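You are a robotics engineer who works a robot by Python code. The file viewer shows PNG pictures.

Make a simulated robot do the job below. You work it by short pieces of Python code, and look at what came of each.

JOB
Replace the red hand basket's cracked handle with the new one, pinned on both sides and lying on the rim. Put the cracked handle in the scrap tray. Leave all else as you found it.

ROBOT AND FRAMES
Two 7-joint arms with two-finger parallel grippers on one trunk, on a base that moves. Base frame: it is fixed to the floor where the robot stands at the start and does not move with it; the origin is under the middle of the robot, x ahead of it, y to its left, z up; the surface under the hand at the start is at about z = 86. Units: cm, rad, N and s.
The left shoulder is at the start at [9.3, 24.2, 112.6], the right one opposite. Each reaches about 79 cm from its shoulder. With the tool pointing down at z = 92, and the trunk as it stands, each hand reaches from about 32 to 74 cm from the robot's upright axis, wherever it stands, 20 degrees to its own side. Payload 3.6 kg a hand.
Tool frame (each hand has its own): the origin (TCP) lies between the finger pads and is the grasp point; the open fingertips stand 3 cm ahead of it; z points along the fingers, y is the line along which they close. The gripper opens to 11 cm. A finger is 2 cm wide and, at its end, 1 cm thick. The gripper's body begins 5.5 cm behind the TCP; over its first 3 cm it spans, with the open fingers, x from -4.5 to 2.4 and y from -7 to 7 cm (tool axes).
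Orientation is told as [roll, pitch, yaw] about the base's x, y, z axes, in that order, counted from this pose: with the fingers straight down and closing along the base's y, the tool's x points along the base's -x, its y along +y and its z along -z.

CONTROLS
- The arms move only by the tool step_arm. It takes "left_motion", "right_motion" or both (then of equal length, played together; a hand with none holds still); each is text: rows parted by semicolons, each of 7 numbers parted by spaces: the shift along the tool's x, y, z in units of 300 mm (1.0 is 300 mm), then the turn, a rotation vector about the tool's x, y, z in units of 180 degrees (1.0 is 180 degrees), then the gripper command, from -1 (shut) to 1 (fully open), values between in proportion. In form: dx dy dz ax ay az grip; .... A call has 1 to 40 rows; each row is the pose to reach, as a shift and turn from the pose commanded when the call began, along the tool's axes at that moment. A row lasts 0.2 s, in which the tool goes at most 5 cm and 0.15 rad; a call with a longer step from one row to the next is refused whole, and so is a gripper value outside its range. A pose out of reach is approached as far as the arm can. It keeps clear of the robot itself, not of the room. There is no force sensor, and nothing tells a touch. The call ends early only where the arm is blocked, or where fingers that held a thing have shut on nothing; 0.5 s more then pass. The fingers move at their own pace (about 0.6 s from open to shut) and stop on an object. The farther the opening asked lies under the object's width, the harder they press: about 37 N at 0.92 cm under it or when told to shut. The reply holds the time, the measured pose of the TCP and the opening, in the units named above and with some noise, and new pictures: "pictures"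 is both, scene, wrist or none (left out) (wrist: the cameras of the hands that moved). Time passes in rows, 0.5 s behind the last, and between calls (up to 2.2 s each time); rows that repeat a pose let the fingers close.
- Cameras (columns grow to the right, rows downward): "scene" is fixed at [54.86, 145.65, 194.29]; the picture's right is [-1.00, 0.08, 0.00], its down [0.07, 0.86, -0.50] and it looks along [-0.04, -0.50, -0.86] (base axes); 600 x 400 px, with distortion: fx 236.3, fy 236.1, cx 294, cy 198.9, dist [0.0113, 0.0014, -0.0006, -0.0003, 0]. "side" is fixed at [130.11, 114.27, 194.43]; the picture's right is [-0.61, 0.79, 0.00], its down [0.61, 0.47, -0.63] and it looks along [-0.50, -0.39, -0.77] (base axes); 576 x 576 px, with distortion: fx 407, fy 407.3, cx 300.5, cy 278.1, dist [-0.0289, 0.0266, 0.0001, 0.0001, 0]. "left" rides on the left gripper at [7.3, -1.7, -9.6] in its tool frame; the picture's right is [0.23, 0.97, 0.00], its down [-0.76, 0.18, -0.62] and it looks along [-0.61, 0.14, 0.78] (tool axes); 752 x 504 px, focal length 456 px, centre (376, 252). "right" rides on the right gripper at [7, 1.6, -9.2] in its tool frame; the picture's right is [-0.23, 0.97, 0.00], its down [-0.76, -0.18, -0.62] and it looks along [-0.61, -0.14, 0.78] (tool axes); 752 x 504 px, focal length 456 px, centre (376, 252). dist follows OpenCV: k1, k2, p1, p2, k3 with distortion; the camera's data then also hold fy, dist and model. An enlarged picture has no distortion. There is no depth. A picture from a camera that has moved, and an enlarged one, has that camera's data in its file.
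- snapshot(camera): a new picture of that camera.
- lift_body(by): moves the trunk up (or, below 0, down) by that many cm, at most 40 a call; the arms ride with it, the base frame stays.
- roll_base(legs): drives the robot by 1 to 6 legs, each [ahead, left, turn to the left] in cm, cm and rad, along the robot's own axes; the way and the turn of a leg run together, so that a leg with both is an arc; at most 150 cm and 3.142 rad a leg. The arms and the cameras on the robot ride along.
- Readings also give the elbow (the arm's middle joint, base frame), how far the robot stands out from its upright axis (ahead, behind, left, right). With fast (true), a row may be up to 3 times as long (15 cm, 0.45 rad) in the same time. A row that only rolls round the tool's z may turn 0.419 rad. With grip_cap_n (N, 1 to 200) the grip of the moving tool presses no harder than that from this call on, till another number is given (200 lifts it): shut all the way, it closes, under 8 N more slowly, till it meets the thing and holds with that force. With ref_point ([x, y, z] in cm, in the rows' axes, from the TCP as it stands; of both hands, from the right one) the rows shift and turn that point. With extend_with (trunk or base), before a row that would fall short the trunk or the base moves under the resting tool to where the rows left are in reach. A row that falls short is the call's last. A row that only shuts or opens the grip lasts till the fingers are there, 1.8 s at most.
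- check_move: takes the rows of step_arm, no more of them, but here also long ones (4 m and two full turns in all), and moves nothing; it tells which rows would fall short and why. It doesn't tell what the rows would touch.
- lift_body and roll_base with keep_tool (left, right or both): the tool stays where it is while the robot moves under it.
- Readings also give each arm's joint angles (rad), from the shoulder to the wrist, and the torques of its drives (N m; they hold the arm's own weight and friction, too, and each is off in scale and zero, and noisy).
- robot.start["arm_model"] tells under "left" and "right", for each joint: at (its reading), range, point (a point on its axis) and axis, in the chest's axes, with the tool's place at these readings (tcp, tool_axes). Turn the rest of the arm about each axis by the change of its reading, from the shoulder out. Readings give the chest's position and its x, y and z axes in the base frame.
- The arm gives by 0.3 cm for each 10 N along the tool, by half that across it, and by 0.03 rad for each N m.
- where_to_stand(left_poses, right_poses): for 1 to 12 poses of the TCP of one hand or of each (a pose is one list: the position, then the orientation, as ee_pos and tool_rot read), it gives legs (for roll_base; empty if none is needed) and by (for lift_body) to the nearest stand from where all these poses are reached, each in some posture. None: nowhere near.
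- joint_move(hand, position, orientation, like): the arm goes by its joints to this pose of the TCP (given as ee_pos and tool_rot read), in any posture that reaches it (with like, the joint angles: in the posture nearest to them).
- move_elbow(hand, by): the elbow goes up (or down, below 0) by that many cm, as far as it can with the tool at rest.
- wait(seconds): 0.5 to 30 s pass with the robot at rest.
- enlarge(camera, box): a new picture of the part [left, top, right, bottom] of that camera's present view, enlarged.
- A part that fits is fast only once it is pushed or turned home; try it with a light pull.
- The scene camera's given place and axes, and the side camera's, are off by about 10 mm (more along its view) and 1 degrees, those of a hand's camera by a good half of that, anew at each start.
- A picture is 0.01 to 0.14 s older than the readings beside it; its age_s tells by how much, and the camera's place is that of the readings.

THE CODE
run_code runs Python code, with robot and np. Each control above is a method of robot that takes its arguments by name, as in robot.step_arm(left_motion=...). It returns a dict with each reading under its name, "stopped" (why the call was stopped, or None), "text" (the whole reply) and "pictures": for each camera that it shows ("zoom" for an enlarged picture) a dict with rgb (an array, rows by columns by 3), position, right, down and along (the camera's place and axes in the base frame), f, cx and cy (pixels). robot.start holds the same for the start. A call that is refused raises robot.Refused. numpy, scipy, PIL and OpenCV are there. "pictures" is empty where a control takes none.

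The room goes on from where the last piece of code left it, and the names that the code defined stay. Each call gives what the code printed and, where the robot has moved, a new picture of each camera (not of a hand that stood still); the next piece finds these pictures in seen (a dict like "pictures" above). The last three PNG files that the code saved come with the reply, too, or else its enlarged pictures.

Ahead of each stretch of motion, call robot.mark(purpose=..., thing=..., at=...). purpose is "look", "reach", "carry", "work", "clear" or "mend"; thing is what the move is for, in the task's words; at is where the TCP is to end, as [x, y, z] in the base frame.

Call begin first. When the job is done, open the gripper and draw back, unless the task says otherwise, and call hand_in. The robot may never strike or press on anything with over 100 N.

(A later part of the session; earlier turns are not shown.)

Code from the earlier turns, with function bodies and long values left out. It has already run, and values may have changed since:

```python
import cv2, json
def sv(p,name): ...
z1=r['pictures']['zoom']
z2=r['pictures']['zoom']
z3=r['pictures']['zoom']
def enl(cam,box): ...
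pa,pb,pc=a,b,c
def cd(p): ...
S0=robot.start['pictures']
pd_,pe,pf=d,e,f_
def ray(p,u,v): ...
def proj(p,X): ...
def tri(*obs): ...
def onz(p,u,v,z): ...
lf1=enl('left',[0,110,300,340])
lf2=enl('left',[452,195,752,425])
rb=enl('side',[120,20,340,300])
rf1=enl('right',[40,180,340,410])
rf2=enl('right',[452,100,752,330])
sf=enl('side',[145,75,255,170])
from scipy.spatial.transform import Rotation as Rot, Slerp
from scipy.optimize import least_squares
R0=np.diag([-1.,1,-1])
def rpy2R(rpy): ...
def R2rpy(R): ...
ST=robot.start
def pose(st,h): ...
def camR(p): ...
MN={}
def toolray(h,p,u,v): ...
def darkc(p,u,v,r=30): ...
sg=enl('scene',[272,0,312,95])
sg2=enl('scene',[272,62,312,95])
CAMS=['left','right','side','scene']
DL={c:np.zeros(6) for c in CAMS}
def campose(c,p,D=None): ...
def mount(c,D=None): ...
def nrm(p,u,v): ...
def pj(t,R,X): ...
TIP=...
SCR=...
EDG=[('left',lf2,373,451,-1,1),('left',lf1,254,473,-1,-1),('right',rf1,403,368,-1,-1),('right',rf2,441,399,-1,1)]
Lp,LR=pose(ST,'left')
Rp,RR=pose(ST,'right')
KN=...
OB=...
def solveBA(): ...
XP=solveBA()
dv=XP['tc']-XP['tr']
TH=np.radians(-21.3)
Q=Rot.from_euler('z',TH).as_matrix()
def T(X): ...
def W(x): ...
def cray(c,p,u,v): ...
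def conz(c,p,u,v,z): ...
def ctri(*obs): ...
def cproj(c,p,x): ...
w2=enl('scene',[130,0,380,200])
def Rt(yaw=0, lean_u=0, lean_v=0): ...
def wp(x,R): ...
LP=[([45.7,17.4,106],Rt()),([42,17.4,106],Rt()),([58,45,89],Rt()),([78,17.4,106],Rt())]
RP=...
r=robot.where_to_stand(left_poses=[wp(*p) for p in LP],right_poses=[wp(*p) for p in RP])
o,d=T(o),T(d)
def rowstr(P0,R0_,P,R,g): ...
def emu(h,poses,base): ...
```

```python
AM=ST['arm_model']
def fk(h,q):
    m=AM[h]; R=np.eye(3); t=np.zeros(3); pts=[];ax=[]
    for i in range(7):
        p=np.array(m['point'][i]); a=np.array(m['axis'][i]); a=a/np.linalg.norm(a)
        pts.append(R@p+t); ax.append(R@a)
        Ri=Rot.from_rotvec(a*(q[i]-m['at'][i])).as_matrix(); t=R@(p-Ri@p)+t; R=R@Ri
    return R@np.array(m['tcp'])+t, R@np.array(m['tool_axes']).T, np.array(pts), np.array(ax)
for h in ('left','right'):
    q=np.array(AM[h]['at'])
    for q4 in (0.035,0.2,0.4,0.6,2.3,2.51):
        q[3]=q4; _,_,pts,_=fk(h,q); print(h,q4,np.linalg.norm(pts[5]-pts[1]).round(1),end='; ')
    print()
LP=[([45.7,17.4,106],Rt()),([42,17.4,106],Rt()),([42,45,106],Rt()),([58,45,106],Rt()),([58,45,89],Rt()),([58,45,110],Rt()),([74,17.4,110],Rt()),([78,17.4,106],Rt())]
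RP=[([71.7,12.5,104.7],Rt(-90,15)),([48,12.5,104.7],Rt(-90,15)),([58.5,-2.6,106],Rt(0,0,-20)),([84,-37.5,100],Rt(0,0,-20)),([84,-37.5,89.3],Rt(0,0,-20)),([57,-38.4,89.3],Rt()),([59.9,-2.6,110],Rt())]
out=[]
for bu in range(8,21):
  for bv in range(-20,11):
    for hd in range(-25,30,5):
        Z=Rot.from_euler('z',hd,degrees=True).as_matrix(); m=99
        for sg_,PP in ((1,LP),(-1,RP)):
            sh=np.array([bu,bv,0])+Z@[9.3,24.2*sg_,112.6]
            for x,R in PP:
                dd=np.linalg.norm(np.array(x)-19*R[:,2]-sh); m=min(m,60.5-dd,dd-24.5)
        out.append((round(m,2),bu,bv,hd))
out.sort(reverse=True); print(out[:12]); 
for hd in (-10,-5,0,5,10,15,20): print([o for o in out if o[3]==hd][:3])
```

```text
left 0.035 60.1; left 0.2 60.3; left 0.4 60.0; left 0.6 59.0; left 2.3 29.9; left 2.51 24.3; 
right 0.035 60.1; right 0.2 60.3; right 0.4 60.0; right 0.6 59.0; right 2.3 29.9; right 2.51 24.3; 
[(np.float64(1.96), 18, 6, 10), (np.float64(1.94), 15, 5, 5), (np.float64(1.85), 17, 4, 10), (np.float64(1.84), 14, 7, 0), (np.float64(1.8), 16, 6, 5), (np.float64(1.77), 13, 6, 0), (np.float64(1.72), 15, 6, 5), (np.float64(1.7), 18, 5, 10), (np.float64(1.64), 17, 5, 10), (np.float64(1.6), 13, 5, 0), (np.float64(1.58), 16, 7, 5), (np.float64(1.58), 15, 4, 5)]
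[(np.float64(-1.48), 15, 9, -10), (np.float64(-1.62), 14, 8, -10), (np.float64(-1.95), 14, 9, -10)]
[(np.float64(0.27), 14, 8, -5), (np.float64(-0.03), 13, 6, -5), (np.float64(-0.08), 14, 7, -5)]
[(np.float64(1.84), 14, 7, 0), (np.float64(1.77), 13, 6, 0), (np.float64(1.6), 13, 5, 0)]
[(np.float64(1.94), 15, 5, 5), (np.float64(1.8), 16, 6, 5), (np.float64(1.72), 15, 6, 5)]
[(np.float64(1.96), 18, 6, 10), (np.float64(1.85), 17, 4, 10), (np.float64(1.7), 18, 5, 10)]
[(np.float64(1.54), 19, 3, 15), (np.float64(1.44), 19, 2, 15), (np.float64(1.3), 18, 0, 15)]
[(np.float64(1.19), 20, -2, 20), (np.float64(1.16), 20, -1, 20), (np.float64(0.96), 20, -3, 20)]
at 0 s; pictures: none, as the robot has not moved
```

```python
LP=[([45.7,17.4,106],Rt()),([42,17.4,106],Rt()),([42,17.4,110],Rt()),([56,45,110],Rt()),([56,45,89],Rt()),([56,45,110],Rt()),([74,17.4,110],Rt()),([78,17.4,106],Rt())]
RP=[([71.7,12.5,104.7],Rt(-90,15)),([48,12.5,104.7],Rt(-90,15)),([58.5,-2.6,106],Rt(0,0,-20)),([84,-37.5,100],Rt(0,0,-20)),([85,-37.5,89.3],Rt(0,0,-20)),([57,-38.4,89.3],Rt()),([59.9,-2.6,110],Rt()),([48,12.5,104.7],Rt(-90,15))]
for base in [(13.5,5,0),(14,4,3),(15,5,5),(14,2,0)]:
    print(base); print(' L',emu('left',LP,base)); print(' R',emu('right',RP,base))
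```

```text
(13.5, 5, 0)
 L every row is in reach
 R right hand would fall short: row 4, 5, 6 (row 4: joint 7 at its end (1 is at the shoulder); short by 10.2 cm and 0.0 rad; another posture of the arm reaches the last pose; with extend_with the robot looks for a place from which the rows are in reach)
(14, 4, 3)
 L every row is in reach
 R right hand would fall short: row 4, 5, 6 (row 4: joint 7 at its end (1 is at the shoulder); short by 8.3 cm and 0.0 rad; another posture of the arm reaches the last pose; with extend_with the robot looks for a place from which the rows are in reach)
(15, 5, 5)
 L every row is in reach
 R right hand would fall short: row 4, 5, 6, 7 (row 4: joint 7 at its end (1 is at the shoulder); short by 8.1 cm and 0.0 rad; another posture of the arm reaches the last pose; with extend_with the robot looks for a place from which the rows are in reach)
(14, 2, 0)
 L every row is in reach
 R right hand would fall short: row 4, 5, 6 (row 4: joint 7 at its end (1 is at the shoulder); short by 7.6 cm and 0.0 rad; another posture of the arm reaches the last pose; with extend_with the robot looks for a place from which the rows are in reach)
at 0 s; pictures: scene, side
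```

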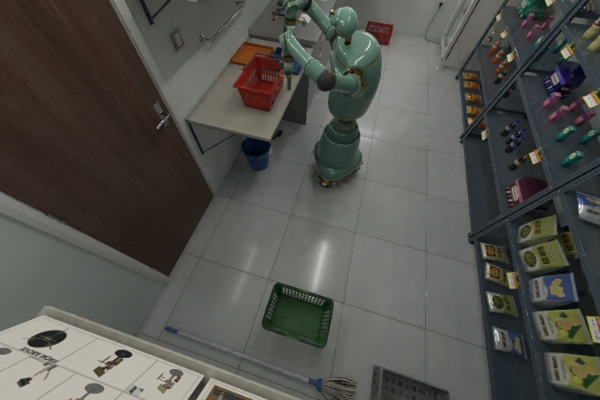

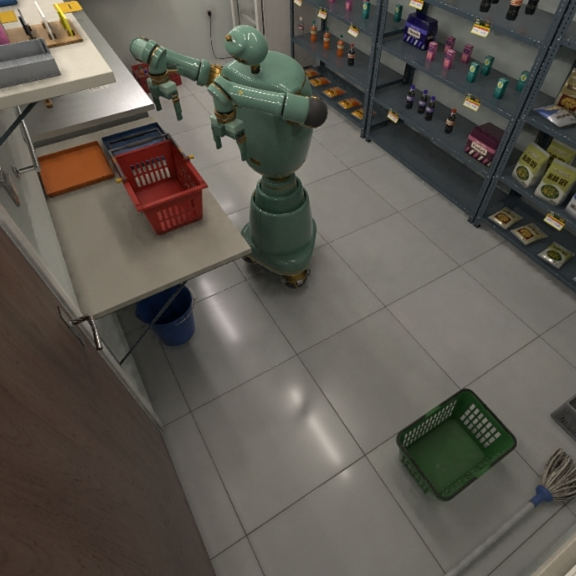

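```python
CH_R=np.array(ST['chest axes']).T; CH_P=np.array([7.5,0,113.0])
def ik(h,q,P,R,it=60,wq=None):
    q=np.array(q,float)
    for _ in range(it):
        p,Rr,pts,ax=fk(h,q); e=np.concatenate([(P-p)/30,Rot.from_matrix(R@Rr.T).as_rotvec()])
        if np.linalg.norm(e)<1e-4: return q,True
        J=np.vstack([np.cross(ax,p-pts).T/30,ax.T]); dq=J.T@np.linalg.solve(J@J.T+1e-4*np.eye(6),e); q+=dq*min(1,.3/np.abs(dq).max())
    return q,False
def tochest(x,R,base):
    Z=Rot.from_euler('z',-base[2],degrees=True).as_matrix()
    return CH_R.T@(Z@(np.array(x)-[base[0],base[1],0])-CH_P), CH_R.T@Z@R
def fromchest(p,base):
    Z=Rot.from_euler('z',base[2],degrees=True).as_matrix(); return Z@(CH_R@p+CH_P)+[base[0],base[1],0]
rng=np.random.default_rng(0)
def sols(h,x,R,base,n=40):
    P,Rc=tochest(x,R,base); lim=np.array(AM[h]['range']); o=[]
    for _ in range(n):
        q,ok=ik(h,rng.uniform(lim[:,0],lim[:,1]),P,Rc,40)
        q=(q+np.pi)%(2*np.pi)-np.pi
        if ok and (q>lim[:,0]).all() and (q<lim[:,1]).all(): o.append((min((q-lim[:,0]).min(),(lim[:,1]-q).min()),q))
    return o
base=(13.5,5,0)
for x,R in RP[:6]+[([71.7,12.5,104.7],Rt(90,15)),([48,12.5,104.7],Rt(90,15))]:
    o=sols('right',x,R,base,50); print(x)
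    for s in (1,-1):
        oo=sorted([a for a in o if a[1][5]*s>0],key=lambda a:a[1][2])
        for a in oo[::max(1,len(oo)//3)]: print('   ',s,round(a[0],2),a[1].round(2),fromchest(fk('right',a[1])[2][3],base).round(0))
```

```text
[71.7, 12.5, 104.7]
    1 0.28 [ 2.21 -0.12 -2.06  0.89 -1.17  1.51 -1.18] [ 51. -13. 124.]
    1 0.33 [ 2.08 -0.07 -1.78  0.89 -1.53  1.65 -1.14] [ 53. -14. 121.]
    1 0.31 [ 1.83 -0.09 -1.24  0.89 -2.26  2.02 -1.25] [ 54. -14. 115.]
    1 0.27 [ 1.74 -0.13 -1.02  0.89 -2.58  2.19 -1.36] [ 54. -13. 113.]
    -1 0.09 [ 2.15 -0.09 -1.93  0.89  2.74 -1.57  2.91] [ 52. -14. 123.]
    -1 0.08 [ 2.15 -0.09 -1.92  0.89  2.73 -1.57  2.92] [ 52. -14. 123.]
    -1 0.07 [ 2.14 -0.09 -1.89  0.89  2.7  -1.59  2.93] [ 52. -14. 123.]
    -1 0.02 [ 2.09 -0.08 -1.8   0.89  2.63 -1.64  2.98] [ 52. -14. 122.]
[48, 12.5, 104.7]
    1 0.05 [ 2.92 -0.11 -2.22  1.97 -0.37  0.73 -0.76] [ 37. -13. 140.]
    1 0.55 [ 2.15  0.15 -1.56  1.97 -1.69  1.47 -0.18] [ 52. -21. 124.]
    1 0.48 [ 1.75  0.08 -1.2   1.97 -2.22  2.05 -0.37] [ 54. -19. 113.]
    1 0.44 [ 1.67  0.04 -1.13  1.97 -2.37  2.21 -0.46] [ 54. -18. 111.]
    -1 0.17 [ 2.52  0.1  -1.88  1.97  2.5  -1.03 -2.83] [ 46. -19. 133.]
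    -1 0.39 [ 2.31  0.14 -1.7   1.97  2.36 -1.28 -2.61] [ 50. -21. 128.]
[58.5, -2.6, 106]
    1 0.43 [ 2.    0.49 -1.42  2.09 -2.35  2.11 -2.28] [ 51. -31. 119.]
    1 0.39 [ 1.91  0.47 -1.32  2.09 -2.47  2.25 -2.37] [ 52. -31. 117.]
    -1 0.43 [ 2.2   0.49 -1.64  2.09  2.2  -1.83  2.16] [ 49. -31. 124.]
    -1 0.43 [ 2.04  0.49 -1.46  2.09  2.23 -2.06  2.28] [ 51. -31. 120.]
    -1 0.34 [ 1.76  0.43 -1.17  2.09  2.4  -2.52  2.56] [ 52. -30. 113.]
    -1 0.11 [ 1.68  0.39 -1.08  2.09  2.54 -2.76  2.74] [ 53. -29. 111.]
[84, -37.5, 100]
    1 0.22 [ 1.93  0.69 -1.72  0.77 -1.92  1.51  2.78] [ 49. -37. 116.]
    1 0.12 [ 1.62  0.61 -0.84  0.77 -2.74  1.87  2.56] [ 50. -35. 110.]
    1 0.5 [1.49 0.26 0.22 0.77 2.37 2.15 2.05] [ 52. -28. 107.]
    1 0.47 [1.6  0.07 0.77 0.77 1.84 2.03 1.9 ] [ 54. -23. 109.]
    -1 0.5 [ 2.05  0.65 -2.06  0.77  2.32 -1.38  0.44] [ 49. -36. 118.]
    -1 0.52 [ 1.56  0.12  0.61  0.77  0.26 -2.08  0.2 ] [ 53. -25. 108.]
    -1 0.4 [ 1.7  -0.    1.11  0.76 -0.35 -1.89 -0.06] [ 54. -22. 112.]
[85, -37.5, 89.3]
    1 0.02 [ 1.94  0.5  -2.55  0.64 -0.95  1.02  2.74] [ 51. -33. 115.]
    1 0.3 [ 1.54  0.6  -1.12  0.64 -2.37  1.48  2.7 ] [ 50. -35. 107.]
    1 0.51 [1.45 0.11 0.77 0.64 2.1  1.72 2.09] [ 53. -25. 105.]
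    1 0.41 [1.85 0.06 2.16 0.64 0.94 1.2  2.12] [ 54. -24. 113.]
    -1 0.6 [ 1.75  0.62 -1.81  0.64  2.1  -1.24  0.35] [ 50. -35. 111.]
    -1 0.6 [ 1.47  0.56 -0.87  0.64  1.46 -1.56  0.42] [ 50. -34. 106.]
    -1 0.5 [ 1.46  0.1   0.82  0.64 -0.05 -1.71 -0.02] [ 53. -24. 105.]
    -1 0.43 [ 1.77  0.02  1.86  0.64 -1.2  -1.32 -0.34] [ 54. -23. 112.]
[57, -38.4, 89.3]
    1 0.09 [ 0.76  1.3  -0.53  1.91 -2.48  2.07  2.91] [ 30. -49. 106.]
    1 0.12 [ 1.2  -0.29  1.07  1.91  0.87  2.71  0.6 ] [ 49. -13.  97.]
    1 0.17 [ 2.2  -0.23  2.18  1.91  0.99  1.15  1.35] [ 52. -14. 124.]
    -1 0.31 [ 2.26  1.38 -2.26  1.91  2.06 -1.6   0.98] [ 31. -49. 115.]
    -1 0.49 [-0.39  2.08  0.13  1.91  2.16 -1.14  0.75] [ 34. -46. 124.]
    -1 0.06 [ 1.33 -0.34  1.21  1.91 -0.3  -2.41 -0.52] [ 51. -11. 100.]
[71.7, 12.5, 104.7]
    1 0.12 [ 2.36 -0.24 -2.44  0.89 -0.65  1.39  1.82] [ 49. -10. 127.]
    1 0.34 [ 2.04 -0.07 -1.68  0.89 -1.65  1.71  2.  ] [ 53. -14. 120.]
    1 0.32 [ 1.87 -0.08 -1.33  0.89 -2.13  1.94  1.93] [ 54. -14. 116.]
    1 0.01 [ 1.57 -0.3  -0.53  0.89  2.85  2.6   1.35] [ 52.  -8. 109.]
    -1 0.08 [ 2.17 -0.1  -1.98  0.89  2.78 -1.54 -0.26] [ 52. -13. 124.]
    -1 0.3 [ 2.06 -0.07 -1.72  0.89  2.56 -1.68 -0.12] [ 53. -14. 121.]
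    -1 0.34 [ 1.97 -0.06 -1.54  0.89  2.42 -1.8  -0.04] [ 53. -14. 119.]
    -1 0.34 [ 1.96 -0.06 -1.53  0.89  2.41 -1.81 -0.03] [ 53. -14. 119.]
    -1 0.21 [ 1.66 -0.19 -0.82  0.89  1.98 -2.35  0.25] [ 53. -11. 111.]
[48, 12.5, 104.7]
    1 0.06 [ 2.43  0.12 -1.8   1.97 -1.33  1.14  2.94] [ 48. -20. 131.]
    1 0.2 [ 1.79  0.09 -1.24  1.97 -2.16  1.98  2.81] [ 54. -19. 114.]
    1 0.36 [ 1.6   0.01 -1.07  1.97 -2.5   2.34  2.59] [ 54. -17. 109.]
    -1 0.21 [ 2.66  0.05 -2.    1.97  2.65 -0.9   0.13] [ 44. -18. 136.]
    -1 0.34 [ 2.54  0.09 -1.9   1.97  2.52 -1.01  0.29] [ 46. -19. 134.]
    -1 0.5 [ 1.83  0.1  -1.27  1.97  2.28 -1.92  0.94] [ 54. -20. 115.]
    -1 0.39 [ 1.58 -0.01 -1.05  1.97  2.39 -2.4   1.22] [ 54. -16. 108.]
    -1 0.16 [ 1.47 -0.08 -0.96  1.97  2.55 -2.7   1.44] [ 53. -14. 105.]
at 0 s; pictures: none, as the robot has not moved
```

```python
RP=[([71.7,12.5,104.7],Rt(-90,10)),([48,12.5,104.7],Rt(-90,20)),([58.5,-2.6,106],Rt(-180,0,-20)),([84,-37.5,100],Rt(-180,0,-20)),([85,-37.5,89.3],Rt(-180,0,-20)),([57,-38.4,96],Rt(-180)),([57,-38.4,89.3],Rt(-180)),([57,-38.4,110],Rt(-180)),([59.9,-2.6,110],Rt(-180)),([59.9,-2.6,106],Rt(-180)),([48,12.5,104.7],Rt(-90,20)),([71.7,12.5,104.7],Rt(-90,10))]
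for base in [(13.5,5,0),(13,3,0),(14,2,0),(14,0,0)]:
    print(base); print(' L',emu('left',LP,base)); print(' R',emu('right',RP,base))
```

```text
(13.5, 5, 0)
 L every row is in reach
 R every row is in reach
(13, 3, 0)
 L every row is in reach
 R every row is in reach
(14, 2, 0)
 L every row is in reach
 R every row is in reach
(14, 0, 0)
 L left hand would fall short: row 2 (row 2: joint 4 at its end (1 is at the shoulder); short by 1.0 cm and 0.0 rad; another posture of the arm reaches the last pose; with extend_with the robot looks for a place from which the rows are in reach)
 R right hand would fall short: row 12 (row 12: the arm would meet the other arm; short by 13.6 cm and 0.105 rad; another posture of the arm reaches the last pose; with extend_with the robot looks for a place from which the rows are in reach)
at 0 s; pictures: scene, side
```

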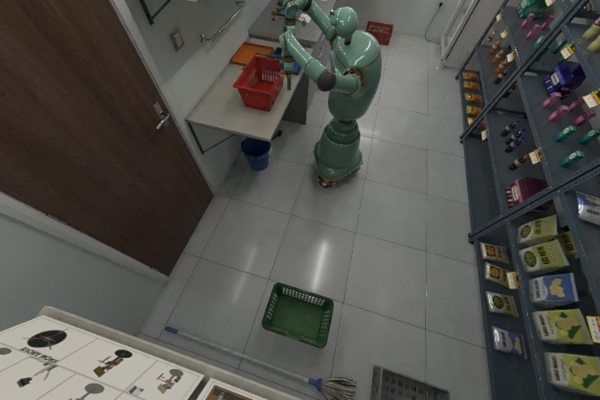

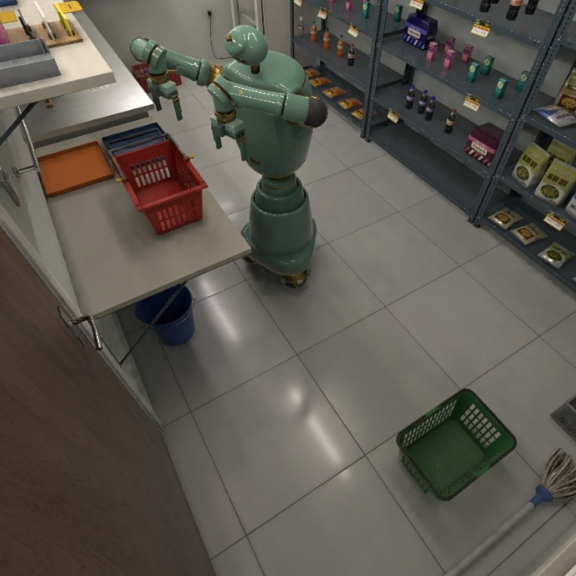

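```python
def emu2(LL,RRr,base):
    Z=Rot.from_euler('z',-base[2],degrees=True).as_matrix(); kw={}
    for h,poses in (('left',LL),('right',RRr)):
        P0,Rr=pose(ST,h)
        kw[h+'_motion']=';'.join(rowstr(P0,Rr,Z@(np.array(x)-[base[0],base[1],0]),Z@R,-0.3) for x,R in poses)
    return robot.check_move(**kw)['text']
for base in [(13.5,5,0),(13.5,3.5,0)]:
  for vv,ln in [(12.5,0),(12.5,10),(12.5,20),(12,30)]:
    L2=[([45.7,17.4,106],Rt()),([42,17.4,106],Rt()),([56,45,110],Rt()),([56,45,89],Rt()),([56,45,110],Rt()),([74,17.4,110],Rt()),([74,17.4,106],Rt()),([78,17.4,106],Rt())]
    R2=[([71.7,12.5,104.7],Rt(-90,10))]*3+[([48,vv,104.7],Rt(-90,ln))]*5
    print(base,vv,ln,emu2(L2,R2,base))
```

```text
(13.5, 5, 0) 12.5 0 every row is in reach
(13.5, 5, 0) 12.5 10 every row is in reach
(13.5, 5, 0) 12.5 20 every row is in reach
(13.5, 5, 0) 12 30 every row is in reach
(13.5, 3.5, 0) 12.5 0 every row is in reach
(13.5, 3.5, 0) 12.5 10 every row is in reach
(13.5, 3.5, 0) 12.5 20 every row is in reach
(13.5, 3.5, 0) 12 30 every row is in reach
at 0 s; pictures: scene, side
```

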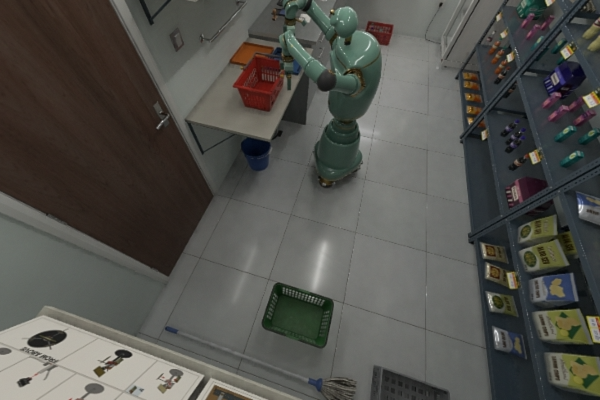

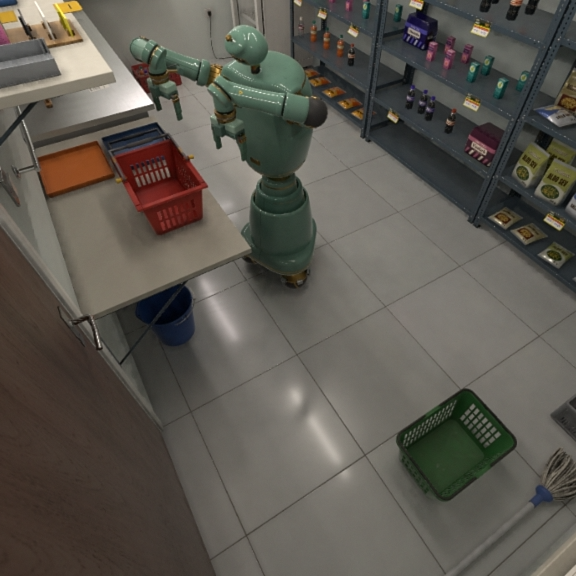

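```python
th=TH; V=np.array([[np.sin(th)/th,-(1-np.cos(th))/th],[(1-np.cos(th))/th,np.sin(th)/th]])
al=np.linalg.solve(V,W([13.5,4.3,0])[:2]); print(al)
robot.mark(purpose='reach',thing='red hand basket',at=[float(x) for x in W([60,23.6,114.8])])
r=robot.roll_base(legs=[[float(al[0]),float(al[1]),float(th)]]); print(r['text']); LAST=r
for h in ('left','right'):
    P,R=pose(r,h); print(h,T(P).round(2),np.degrees(R2rpy(Q.T@R)).round(2))
```

```text
[14.14343712  1.74101608]
clock: 2.5
left_ee_pos: [64.25, 0.53, 114.74]
left_tool_rot: [0.002, 0.0, -0.364]
left_finger_gap: 11.02
left_joint angles: [2.419, 0.712, -1.737, 1.749, 2.85, -2.166, 1.798]
left_joint torques: [11.98, -2.36, 3.98, -1.68, -0.07, 0.05, -0.11]
left_elbow: [57.25, 28.05, 127.75]
right_ee_pos: [47.43, -32.46, 115.61]
right_tool_rot: [0.0, 0.002, -0.367]
right_finger_gap: 11.01
right_joint angles: [2.368, 0.724, -1.58, 1.874, -1.831, 2.25, -2.738]
right_joint torques: [12.96, -1.12, 7.54, -3.77, 0.25, 0.04, -0.03]
right_elbow: [27.23, -51.59, 126.91]
trunk travel left (down, up): [-24.3, 52.0]
robot x, y, heading: [13.78, -0.65, -0.366]
stands out: [51.9, 31.0, 49.2, 48.9]
chest position: [21.02, -3.53, 113.03]
chest axes: [[0.9142, -0.3505, -0.2032], [0.358, 0.9337, 0.0002], [0.1897, -0.073, 0.9791]]
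left [ 59.67  23.83 114.74] [0.11 0.   0.44]
right [ 55.98 -13.01 115.61] [0.   0.11 0.27]
at 3 s; pictures: scene, right, left, side
```

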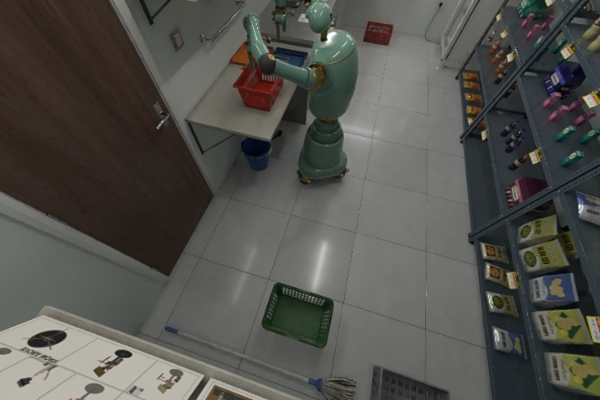

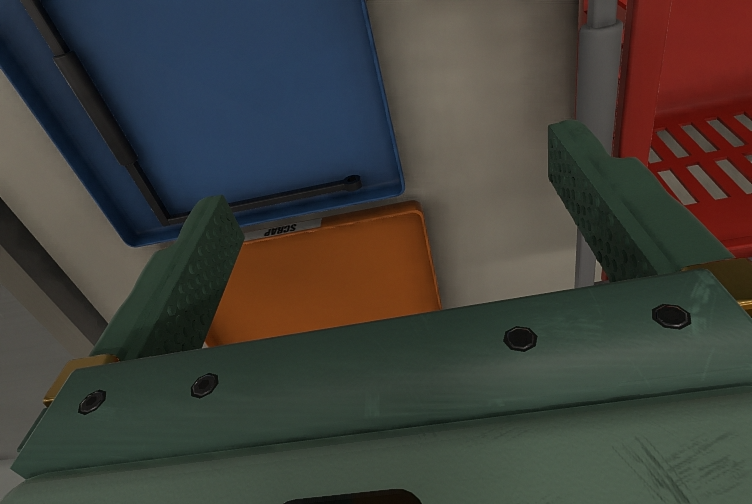

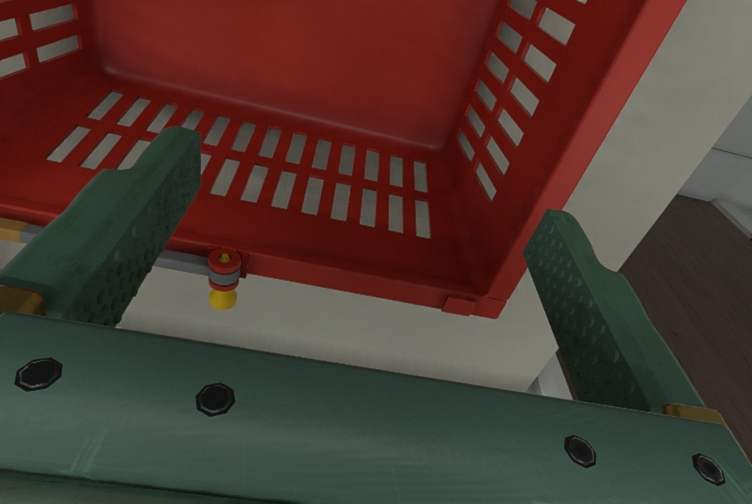

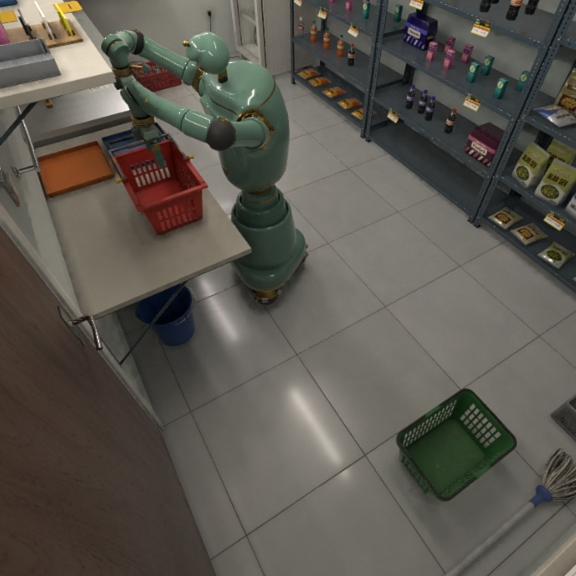

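```python
S1=dict(seen); ST1=LAST
for h in ('left','right'):
    P,R=pose(LAST,h); p=S1[h]; print(h,(R.T@(p['position']-P)).round(3),Rot.from_matrix(MN[h][1].T@R.T@camR(p)).as_rotvec().round(4))
l1a=enl('left',[165,235,290,319]); l1b=enl('left',[410,260,535,344]); r1a=enl('right',[310,155,435,239])
print(cproj('left',l1a,T(XP['feye'])),cproj('left',l1b,T(XP['padf'])),cproj('right',r1a,T(XP['o3'])))
```

```text
left [ 7.066 -1.656 -9.753] [-0.0005 -0.0028  0.0013]
right [ 7.015  1.703 -9.046] [0.0022 0.0006 0.0009]
[371.47264761 189.86936533] [313.20956908 255.36700413] [672.51218206 271.94457338]
at 3 s; pictures: 063_zoom.png, 064_zoom.png, 065_zoom.png
```

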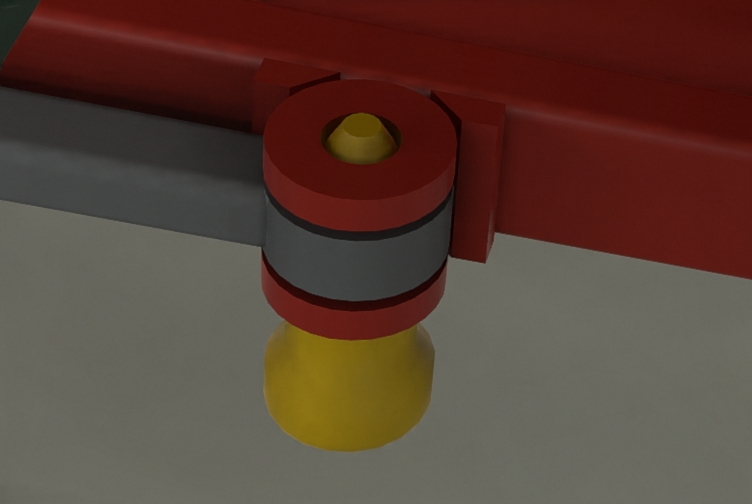

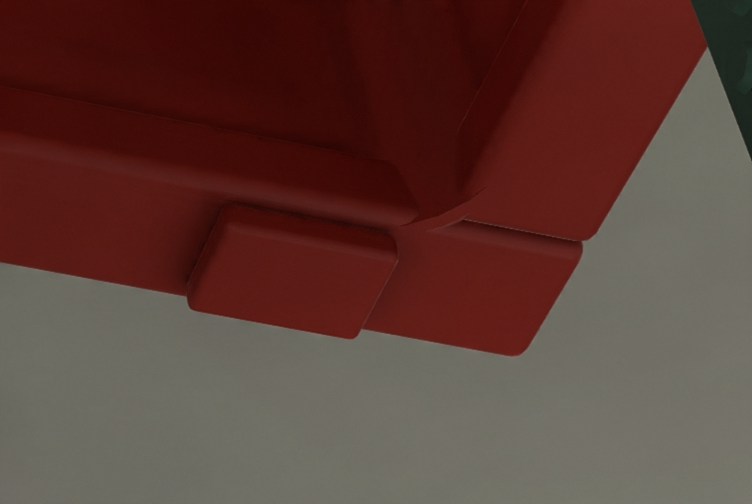

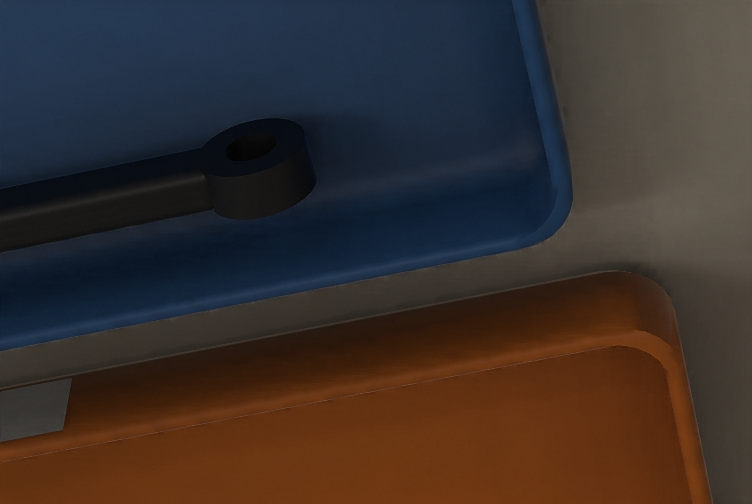

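```python
for S in (S0,S1):
    l,r_=S['left'],S['right']; print(l['position'],r_['position'],(camR(l).T@(r_['position']-l['position'])).round(2),Rot.from_matrix(camR(l).T@camR(r_)).as_rotvec().round(4),camR(l)[2].round(4),camR(r_)[2].round(4))
r1b=enl('right',[0,20,320,250]); r1c=enl('right',[520,0,700,300]); s1a=enl('side',[100,115,215,215])
```

```text
[ 39.2   17.56 124.34] [ 35.48 -15.89 124.68] [-31.72  -8.6   -7.28] [ 0.0012 -0.2859  0.3575] [-1.000e-04  6.234e-01 -7.819e-01] [-0.001   0.6226 -0.7825]
[ 57.05   1.48 124.49] [ 41.51 -28.36 124.67] [-31.67  -8.74  -7.23] [ 0.003  -0.2858  0.3585] [ 5.000e-04  6.241e-01 -7.813e-01] [ 2.000e-04  6.216e-01 -7.833e-01]
at 3 s; pictures: 066_zoom.png, 067_zoom.png, 068_zoom.png
```

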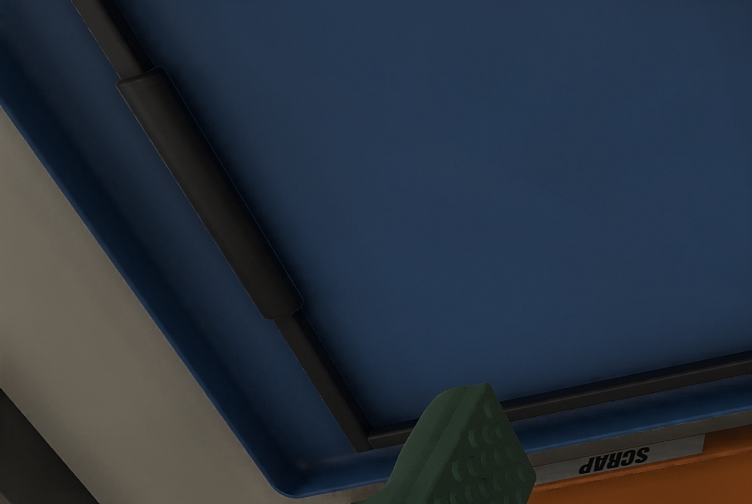

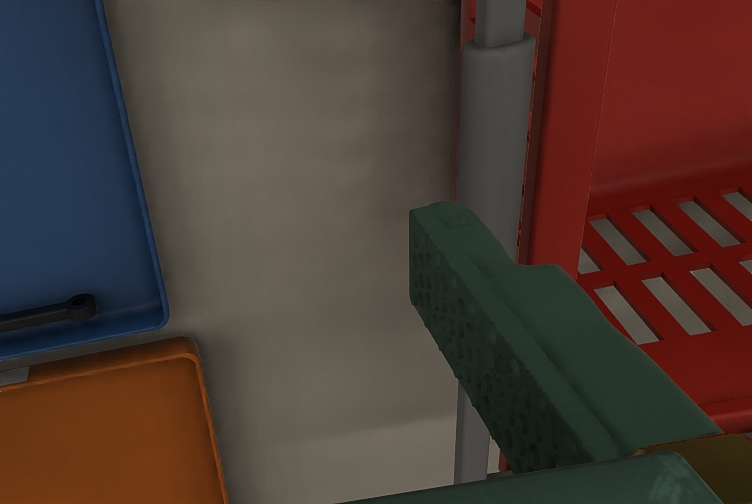

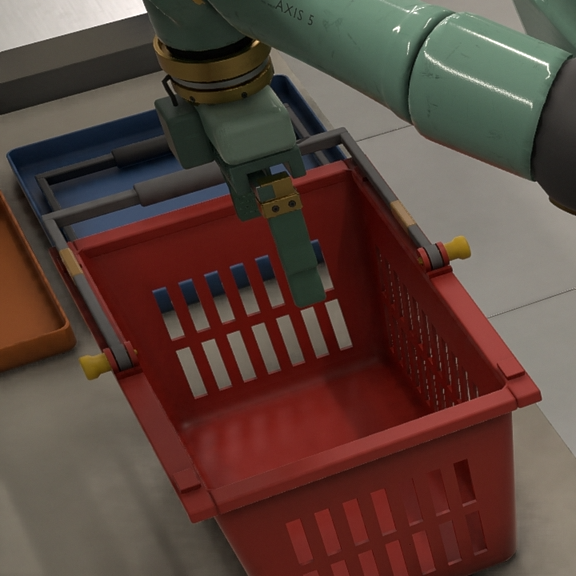

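```python
OB['feye'].append(('left',l1a,357,210)); OB['padf'].append(('left',l1b,293,281)); OB['rfl'].append(('left',l1b,522,356))
OB['o3'].append(('right',r1a,655,342)); OB['b1'].append(('right',r1b,283,498)); OB['fhead'].append(('left',l1a,348,396))
OB['gn']=[('side',pe,389,242),('right',rf1,688,138),('right',r1c,499,44)]
OB['nfc']=[('side',pe,72,265),('right',r1b,364,446)]
OB['ng1']=[('side',pe,178,238),('right',r1b,282,306)]
OB['ng2']=[('side',pe,326,198),('right',r1b,141,76)]
P_,R_=pose(ST1,'left'); KN.append(('side',s1a,312,304,P_+R_@[0,6.4,3]))
XP=solveBA()
for n in XP: print(n,T(XP[n]).round(2))

CMD={}; GR={'left':11.,'right':11.}
for h in ('left','right'):
    P,R=pose(ST1,h); Rc=camR(S1[h])@MN[h][1].T; Pc=S1[h]['position']-Rc@MN[h][0]
    CMD[h]=(T((P+Pc)/2),Q.T@Rot.from_matrix([R,Rc]).mean().as_matrix())
HIST={'left':[],'right':[]}
from scipy.interpolate import PchipInterpolator
def plan(h,wps,n=None,vmax=3.5,wmax=0.12,ease=True):
    # wps: list of (x,R,gap); smooth path through them
    pts=[(CMD[h][0],CMD[h][1],GR[h])]+[(np.array(x,float),R,g) for x,R,g in wps]
    c=[0]
    for a,b in zip(pts,pts[1:]):
        c.append(c[-1]+max(np.linalg.norm(b[0]-a[0])/vmax,Rot.from_matrix(a[1].T@b[1]).magnitude()/wmax,1e-3))
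    c=np.array(c); n=n or max(2,int(np.ceil(c[-1]*1.3)))
    t=np.arange(1,n+1)/n
    if ease:
        a=0.22; s=np.where(t<a,t*t/(2*a),np.where(t>1-a,(1-a)-(1-t)**2/(2*a),t-a/2))/(1-a)
    else: s=t
    s=np.clip(s*c[-1],0,c[-1])
    X=PchipInterpolator(c,np.array([p[0] for p in pts]))(s); Rs=Slerp(c,Rot.from_matrix([p[1] for p in pts]))(s).as_matrix(); G=np.interp(s,c,[p[2] for p in pts])
    return list(zip(X,Rs,G))
def rows(h,tr): return ';'.join(rowstr(CMD[h][0],CMD[h][1],x,R,float(np.clip(g/5.5-1,-1,1))) for x,R,g in tr)
def pad(tr,n): return list(tr)+[tr[-1]]*(n-len(tr))
def kwargs(left,right):
    n=max(len(left or []),len(right or [])); kw={}
    if left: kw['left_motion']=rows('left',pad(left,n))
    if right: kw['right_motion']=rows('right',pad(right,n))
    return kw
def chk(left=None,right=None): print('check:',robot.check_move(**kwargs(left,right))['text'])
def report(r):
    print('t',r['clock'],'stopped',r['stopped'],'chest',r['chest position'])
    for h in ('left','right'):
        P,R=pose(r,h); dP=T(P)-CMD[h][0]; dR=Rot.from_matrix(Q.T@R@CMD[h][1].T).as_rotvec()
        print(h,T(P).round(2),'err',dP.round(2),dR.round(3),'gap',r[h+'_finger_gap'],'elbow',T(r[h+'_elbow']).round(0),'\n   q',r[h+'_joint angles'],'tau',r[h+'_joint torques'])
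def go(left=None,right=None,**k):
    global LAST
    r=robot.step_arm(**kwargs(left,right),**k); LAST=r
    for h,tr in (('left',left),('right',right)):
        if tr: CMD[h]=(np.array(tr[-1][0],float),tr[-1][1]); GR[h]=tr[-1][2]
        HIST[h].append((CMD[h],r))
    if r['stopped']: print('!!!',r['text'])
    report(r); return r
def mark(p,thing,x): robot.mark(purpose=p,thing=thing,at=[round(float(a),2) for a in W(x)])
trR=plan('right',[([71.7,11.3,110],Rt(-90,10),5.0)]); trL=plan('left',[([45.6,17.4,110.5],Rt(),4.0)],n=len(trR))
print(len(trR)); chk(trL,trR)
```

```text
left [ 0.1094 -0.2765 -0.1188 -0.0012 -0.0058 -0.0112]
right [-1.1280e-01  4.3340e-01 -1.5884e+00  1.2100e-02 -8.8000e-03  6.0000e-04]
side [-0.5444 -0.2651 -0.3714 -0.0029  0.0067  0.0054]
scene [ 1.8590e-01 -3.8680e-01 -1.5564e+00  4.5000e-03  1.5400e-02 -1.5000e-03]
[ 0.95  2.26 -6.23  2.5   4.55] cost 29.685292619579577 186 5.787236279799147
neye [ 47.98  17.43 103.83]
feye [ 71.95  17.37 103.84]
nhead [ 45.24  17.18 103.8 ]
fhead [ 74.55  17.34 103.87]
hnc [ 47.88  -2.72 103.97]
hfc [ 71.81  -2.7  103.96]
rnl [ 46.96  35.41 102.7 ]
rfl [ 72.76  35.41 102.78]
padn [ 47.92  32.33 103.27]
padf [ 71.88  32.31 103.26]
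tc [42.12 55.86 85.53]
o1 [ 73.31 -42.46  87.73]
o2 [100.23 -13.43  87.74]
o3 [ 72.9  -12.85  87.73]
b1 [ 70.81 -43.79  87.63]
tr [ 41.93 -54.84  85.54]
gn [ 54.99  -2.61 103.74]
nfc [ 69.12 -38.63  87.38]
ng1 [ 62.04 -38.82  86.96]
ng2 [ 52.25 -38.66  86.96]
18
check: every row is in reach
at 3 s; pictures: scene, side
```

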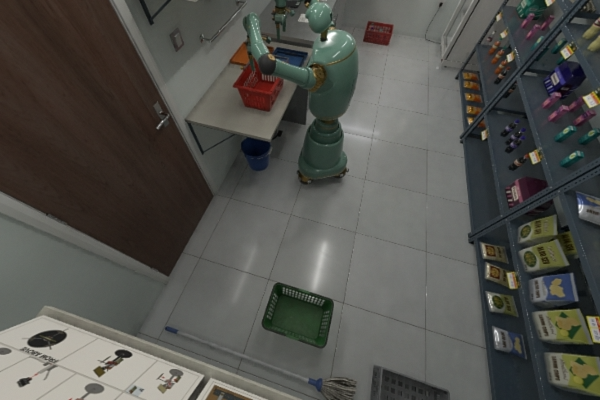

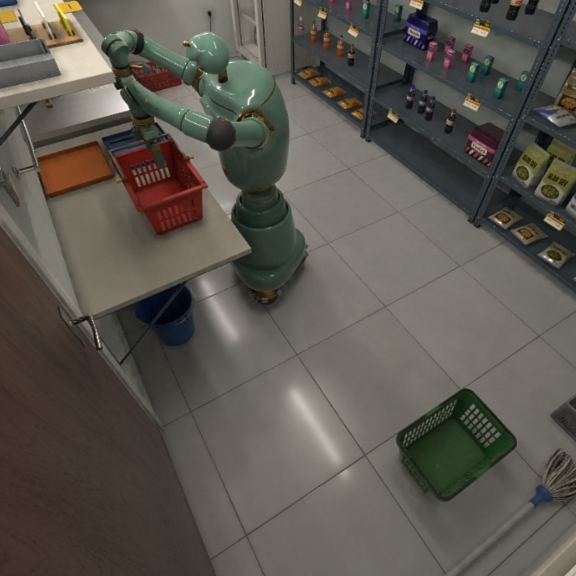

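```python
trR=plan('right',[([71.9,12.2,110],Rt(-90,10),5.0)]); trL=plan('left',[([45.6,17.4,110.5],Rt(),4.0)],n=len(trR))
mark('reach','near pin and basket rim',[45.6,17.4,110.5])
r=go(trL,trR); ST2=r
```

```text
t 7.3 stopped None chest [21.05, -3.5, 113.02]
left [ 45.47  17.38 110.56] err [-0.13 -0.02  0.06] [0.001 0.008 0.003] gap 3.97 elbow [ 42.  46. 130.] 
   q [2.506, 0.682, -1.672, 2.271, 2.813, -1.815, 2.101] tau [9.09, -1.24, 3.0, -1.76, 0.05, -0.04, -0.08]
right [ 71.87  12.24 109.99] err [-0.03  0.04 -0.01] [-0.001 -0.001  0.004] gap 5.21 elbow [ 51. -10. 122.] 
   q [2.079, -0.208, -1.524, 0.618, -1.958, 2.051, -1.386] tau [18.72, 3.65, 5.81, -1.78, 0.37, 0.02, -0.02]
at 7 s; pictures: scene, right, left, side
```

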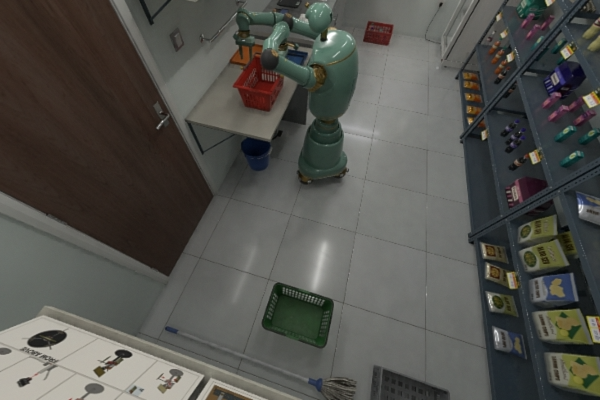

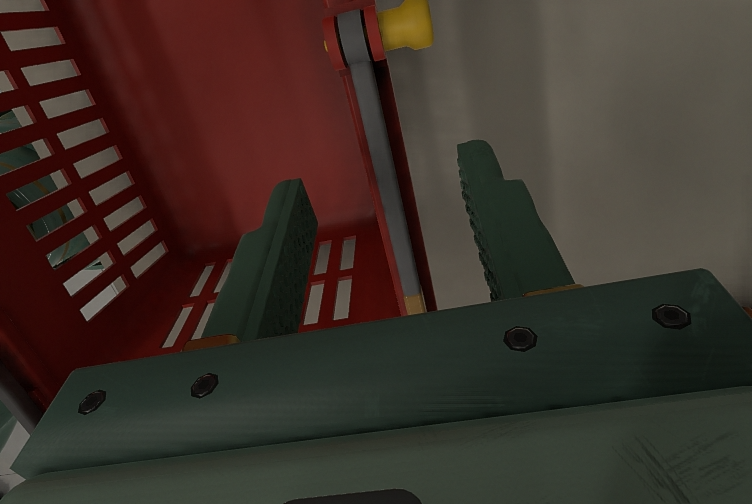

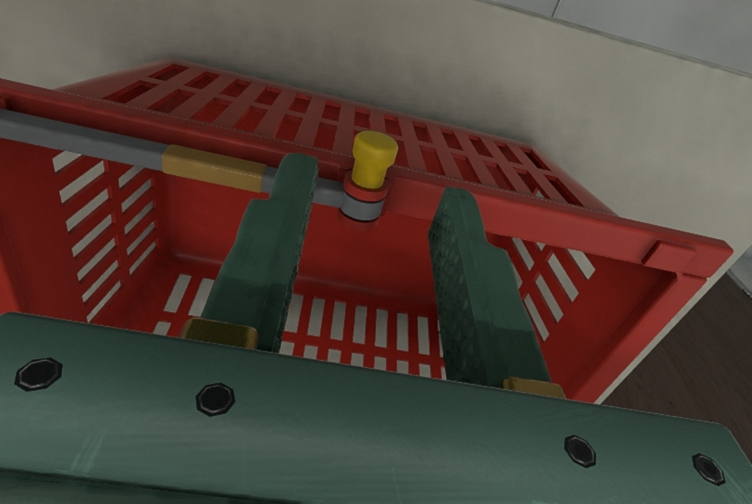

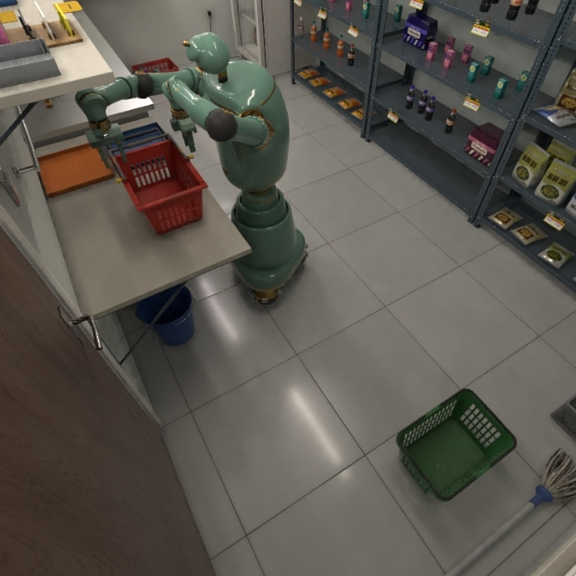

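```python
S2=dict(seen)
l2a=enl('left',[290,120,460,234]); r2a=enl('right',[300,0,470,114]); s2a=enl('side',[100,110,210,200])
print(cproj('left',l2a,T(XP['neye'])),cproj('right',r2a,T(XP['feye'])))
```

```text
[327.10594457 349.30932815] [280.07460303 160.9017607 ]
at 7 s; pictures: 073_zoom.png, 074_zoom.png, 075_zoom.png
```

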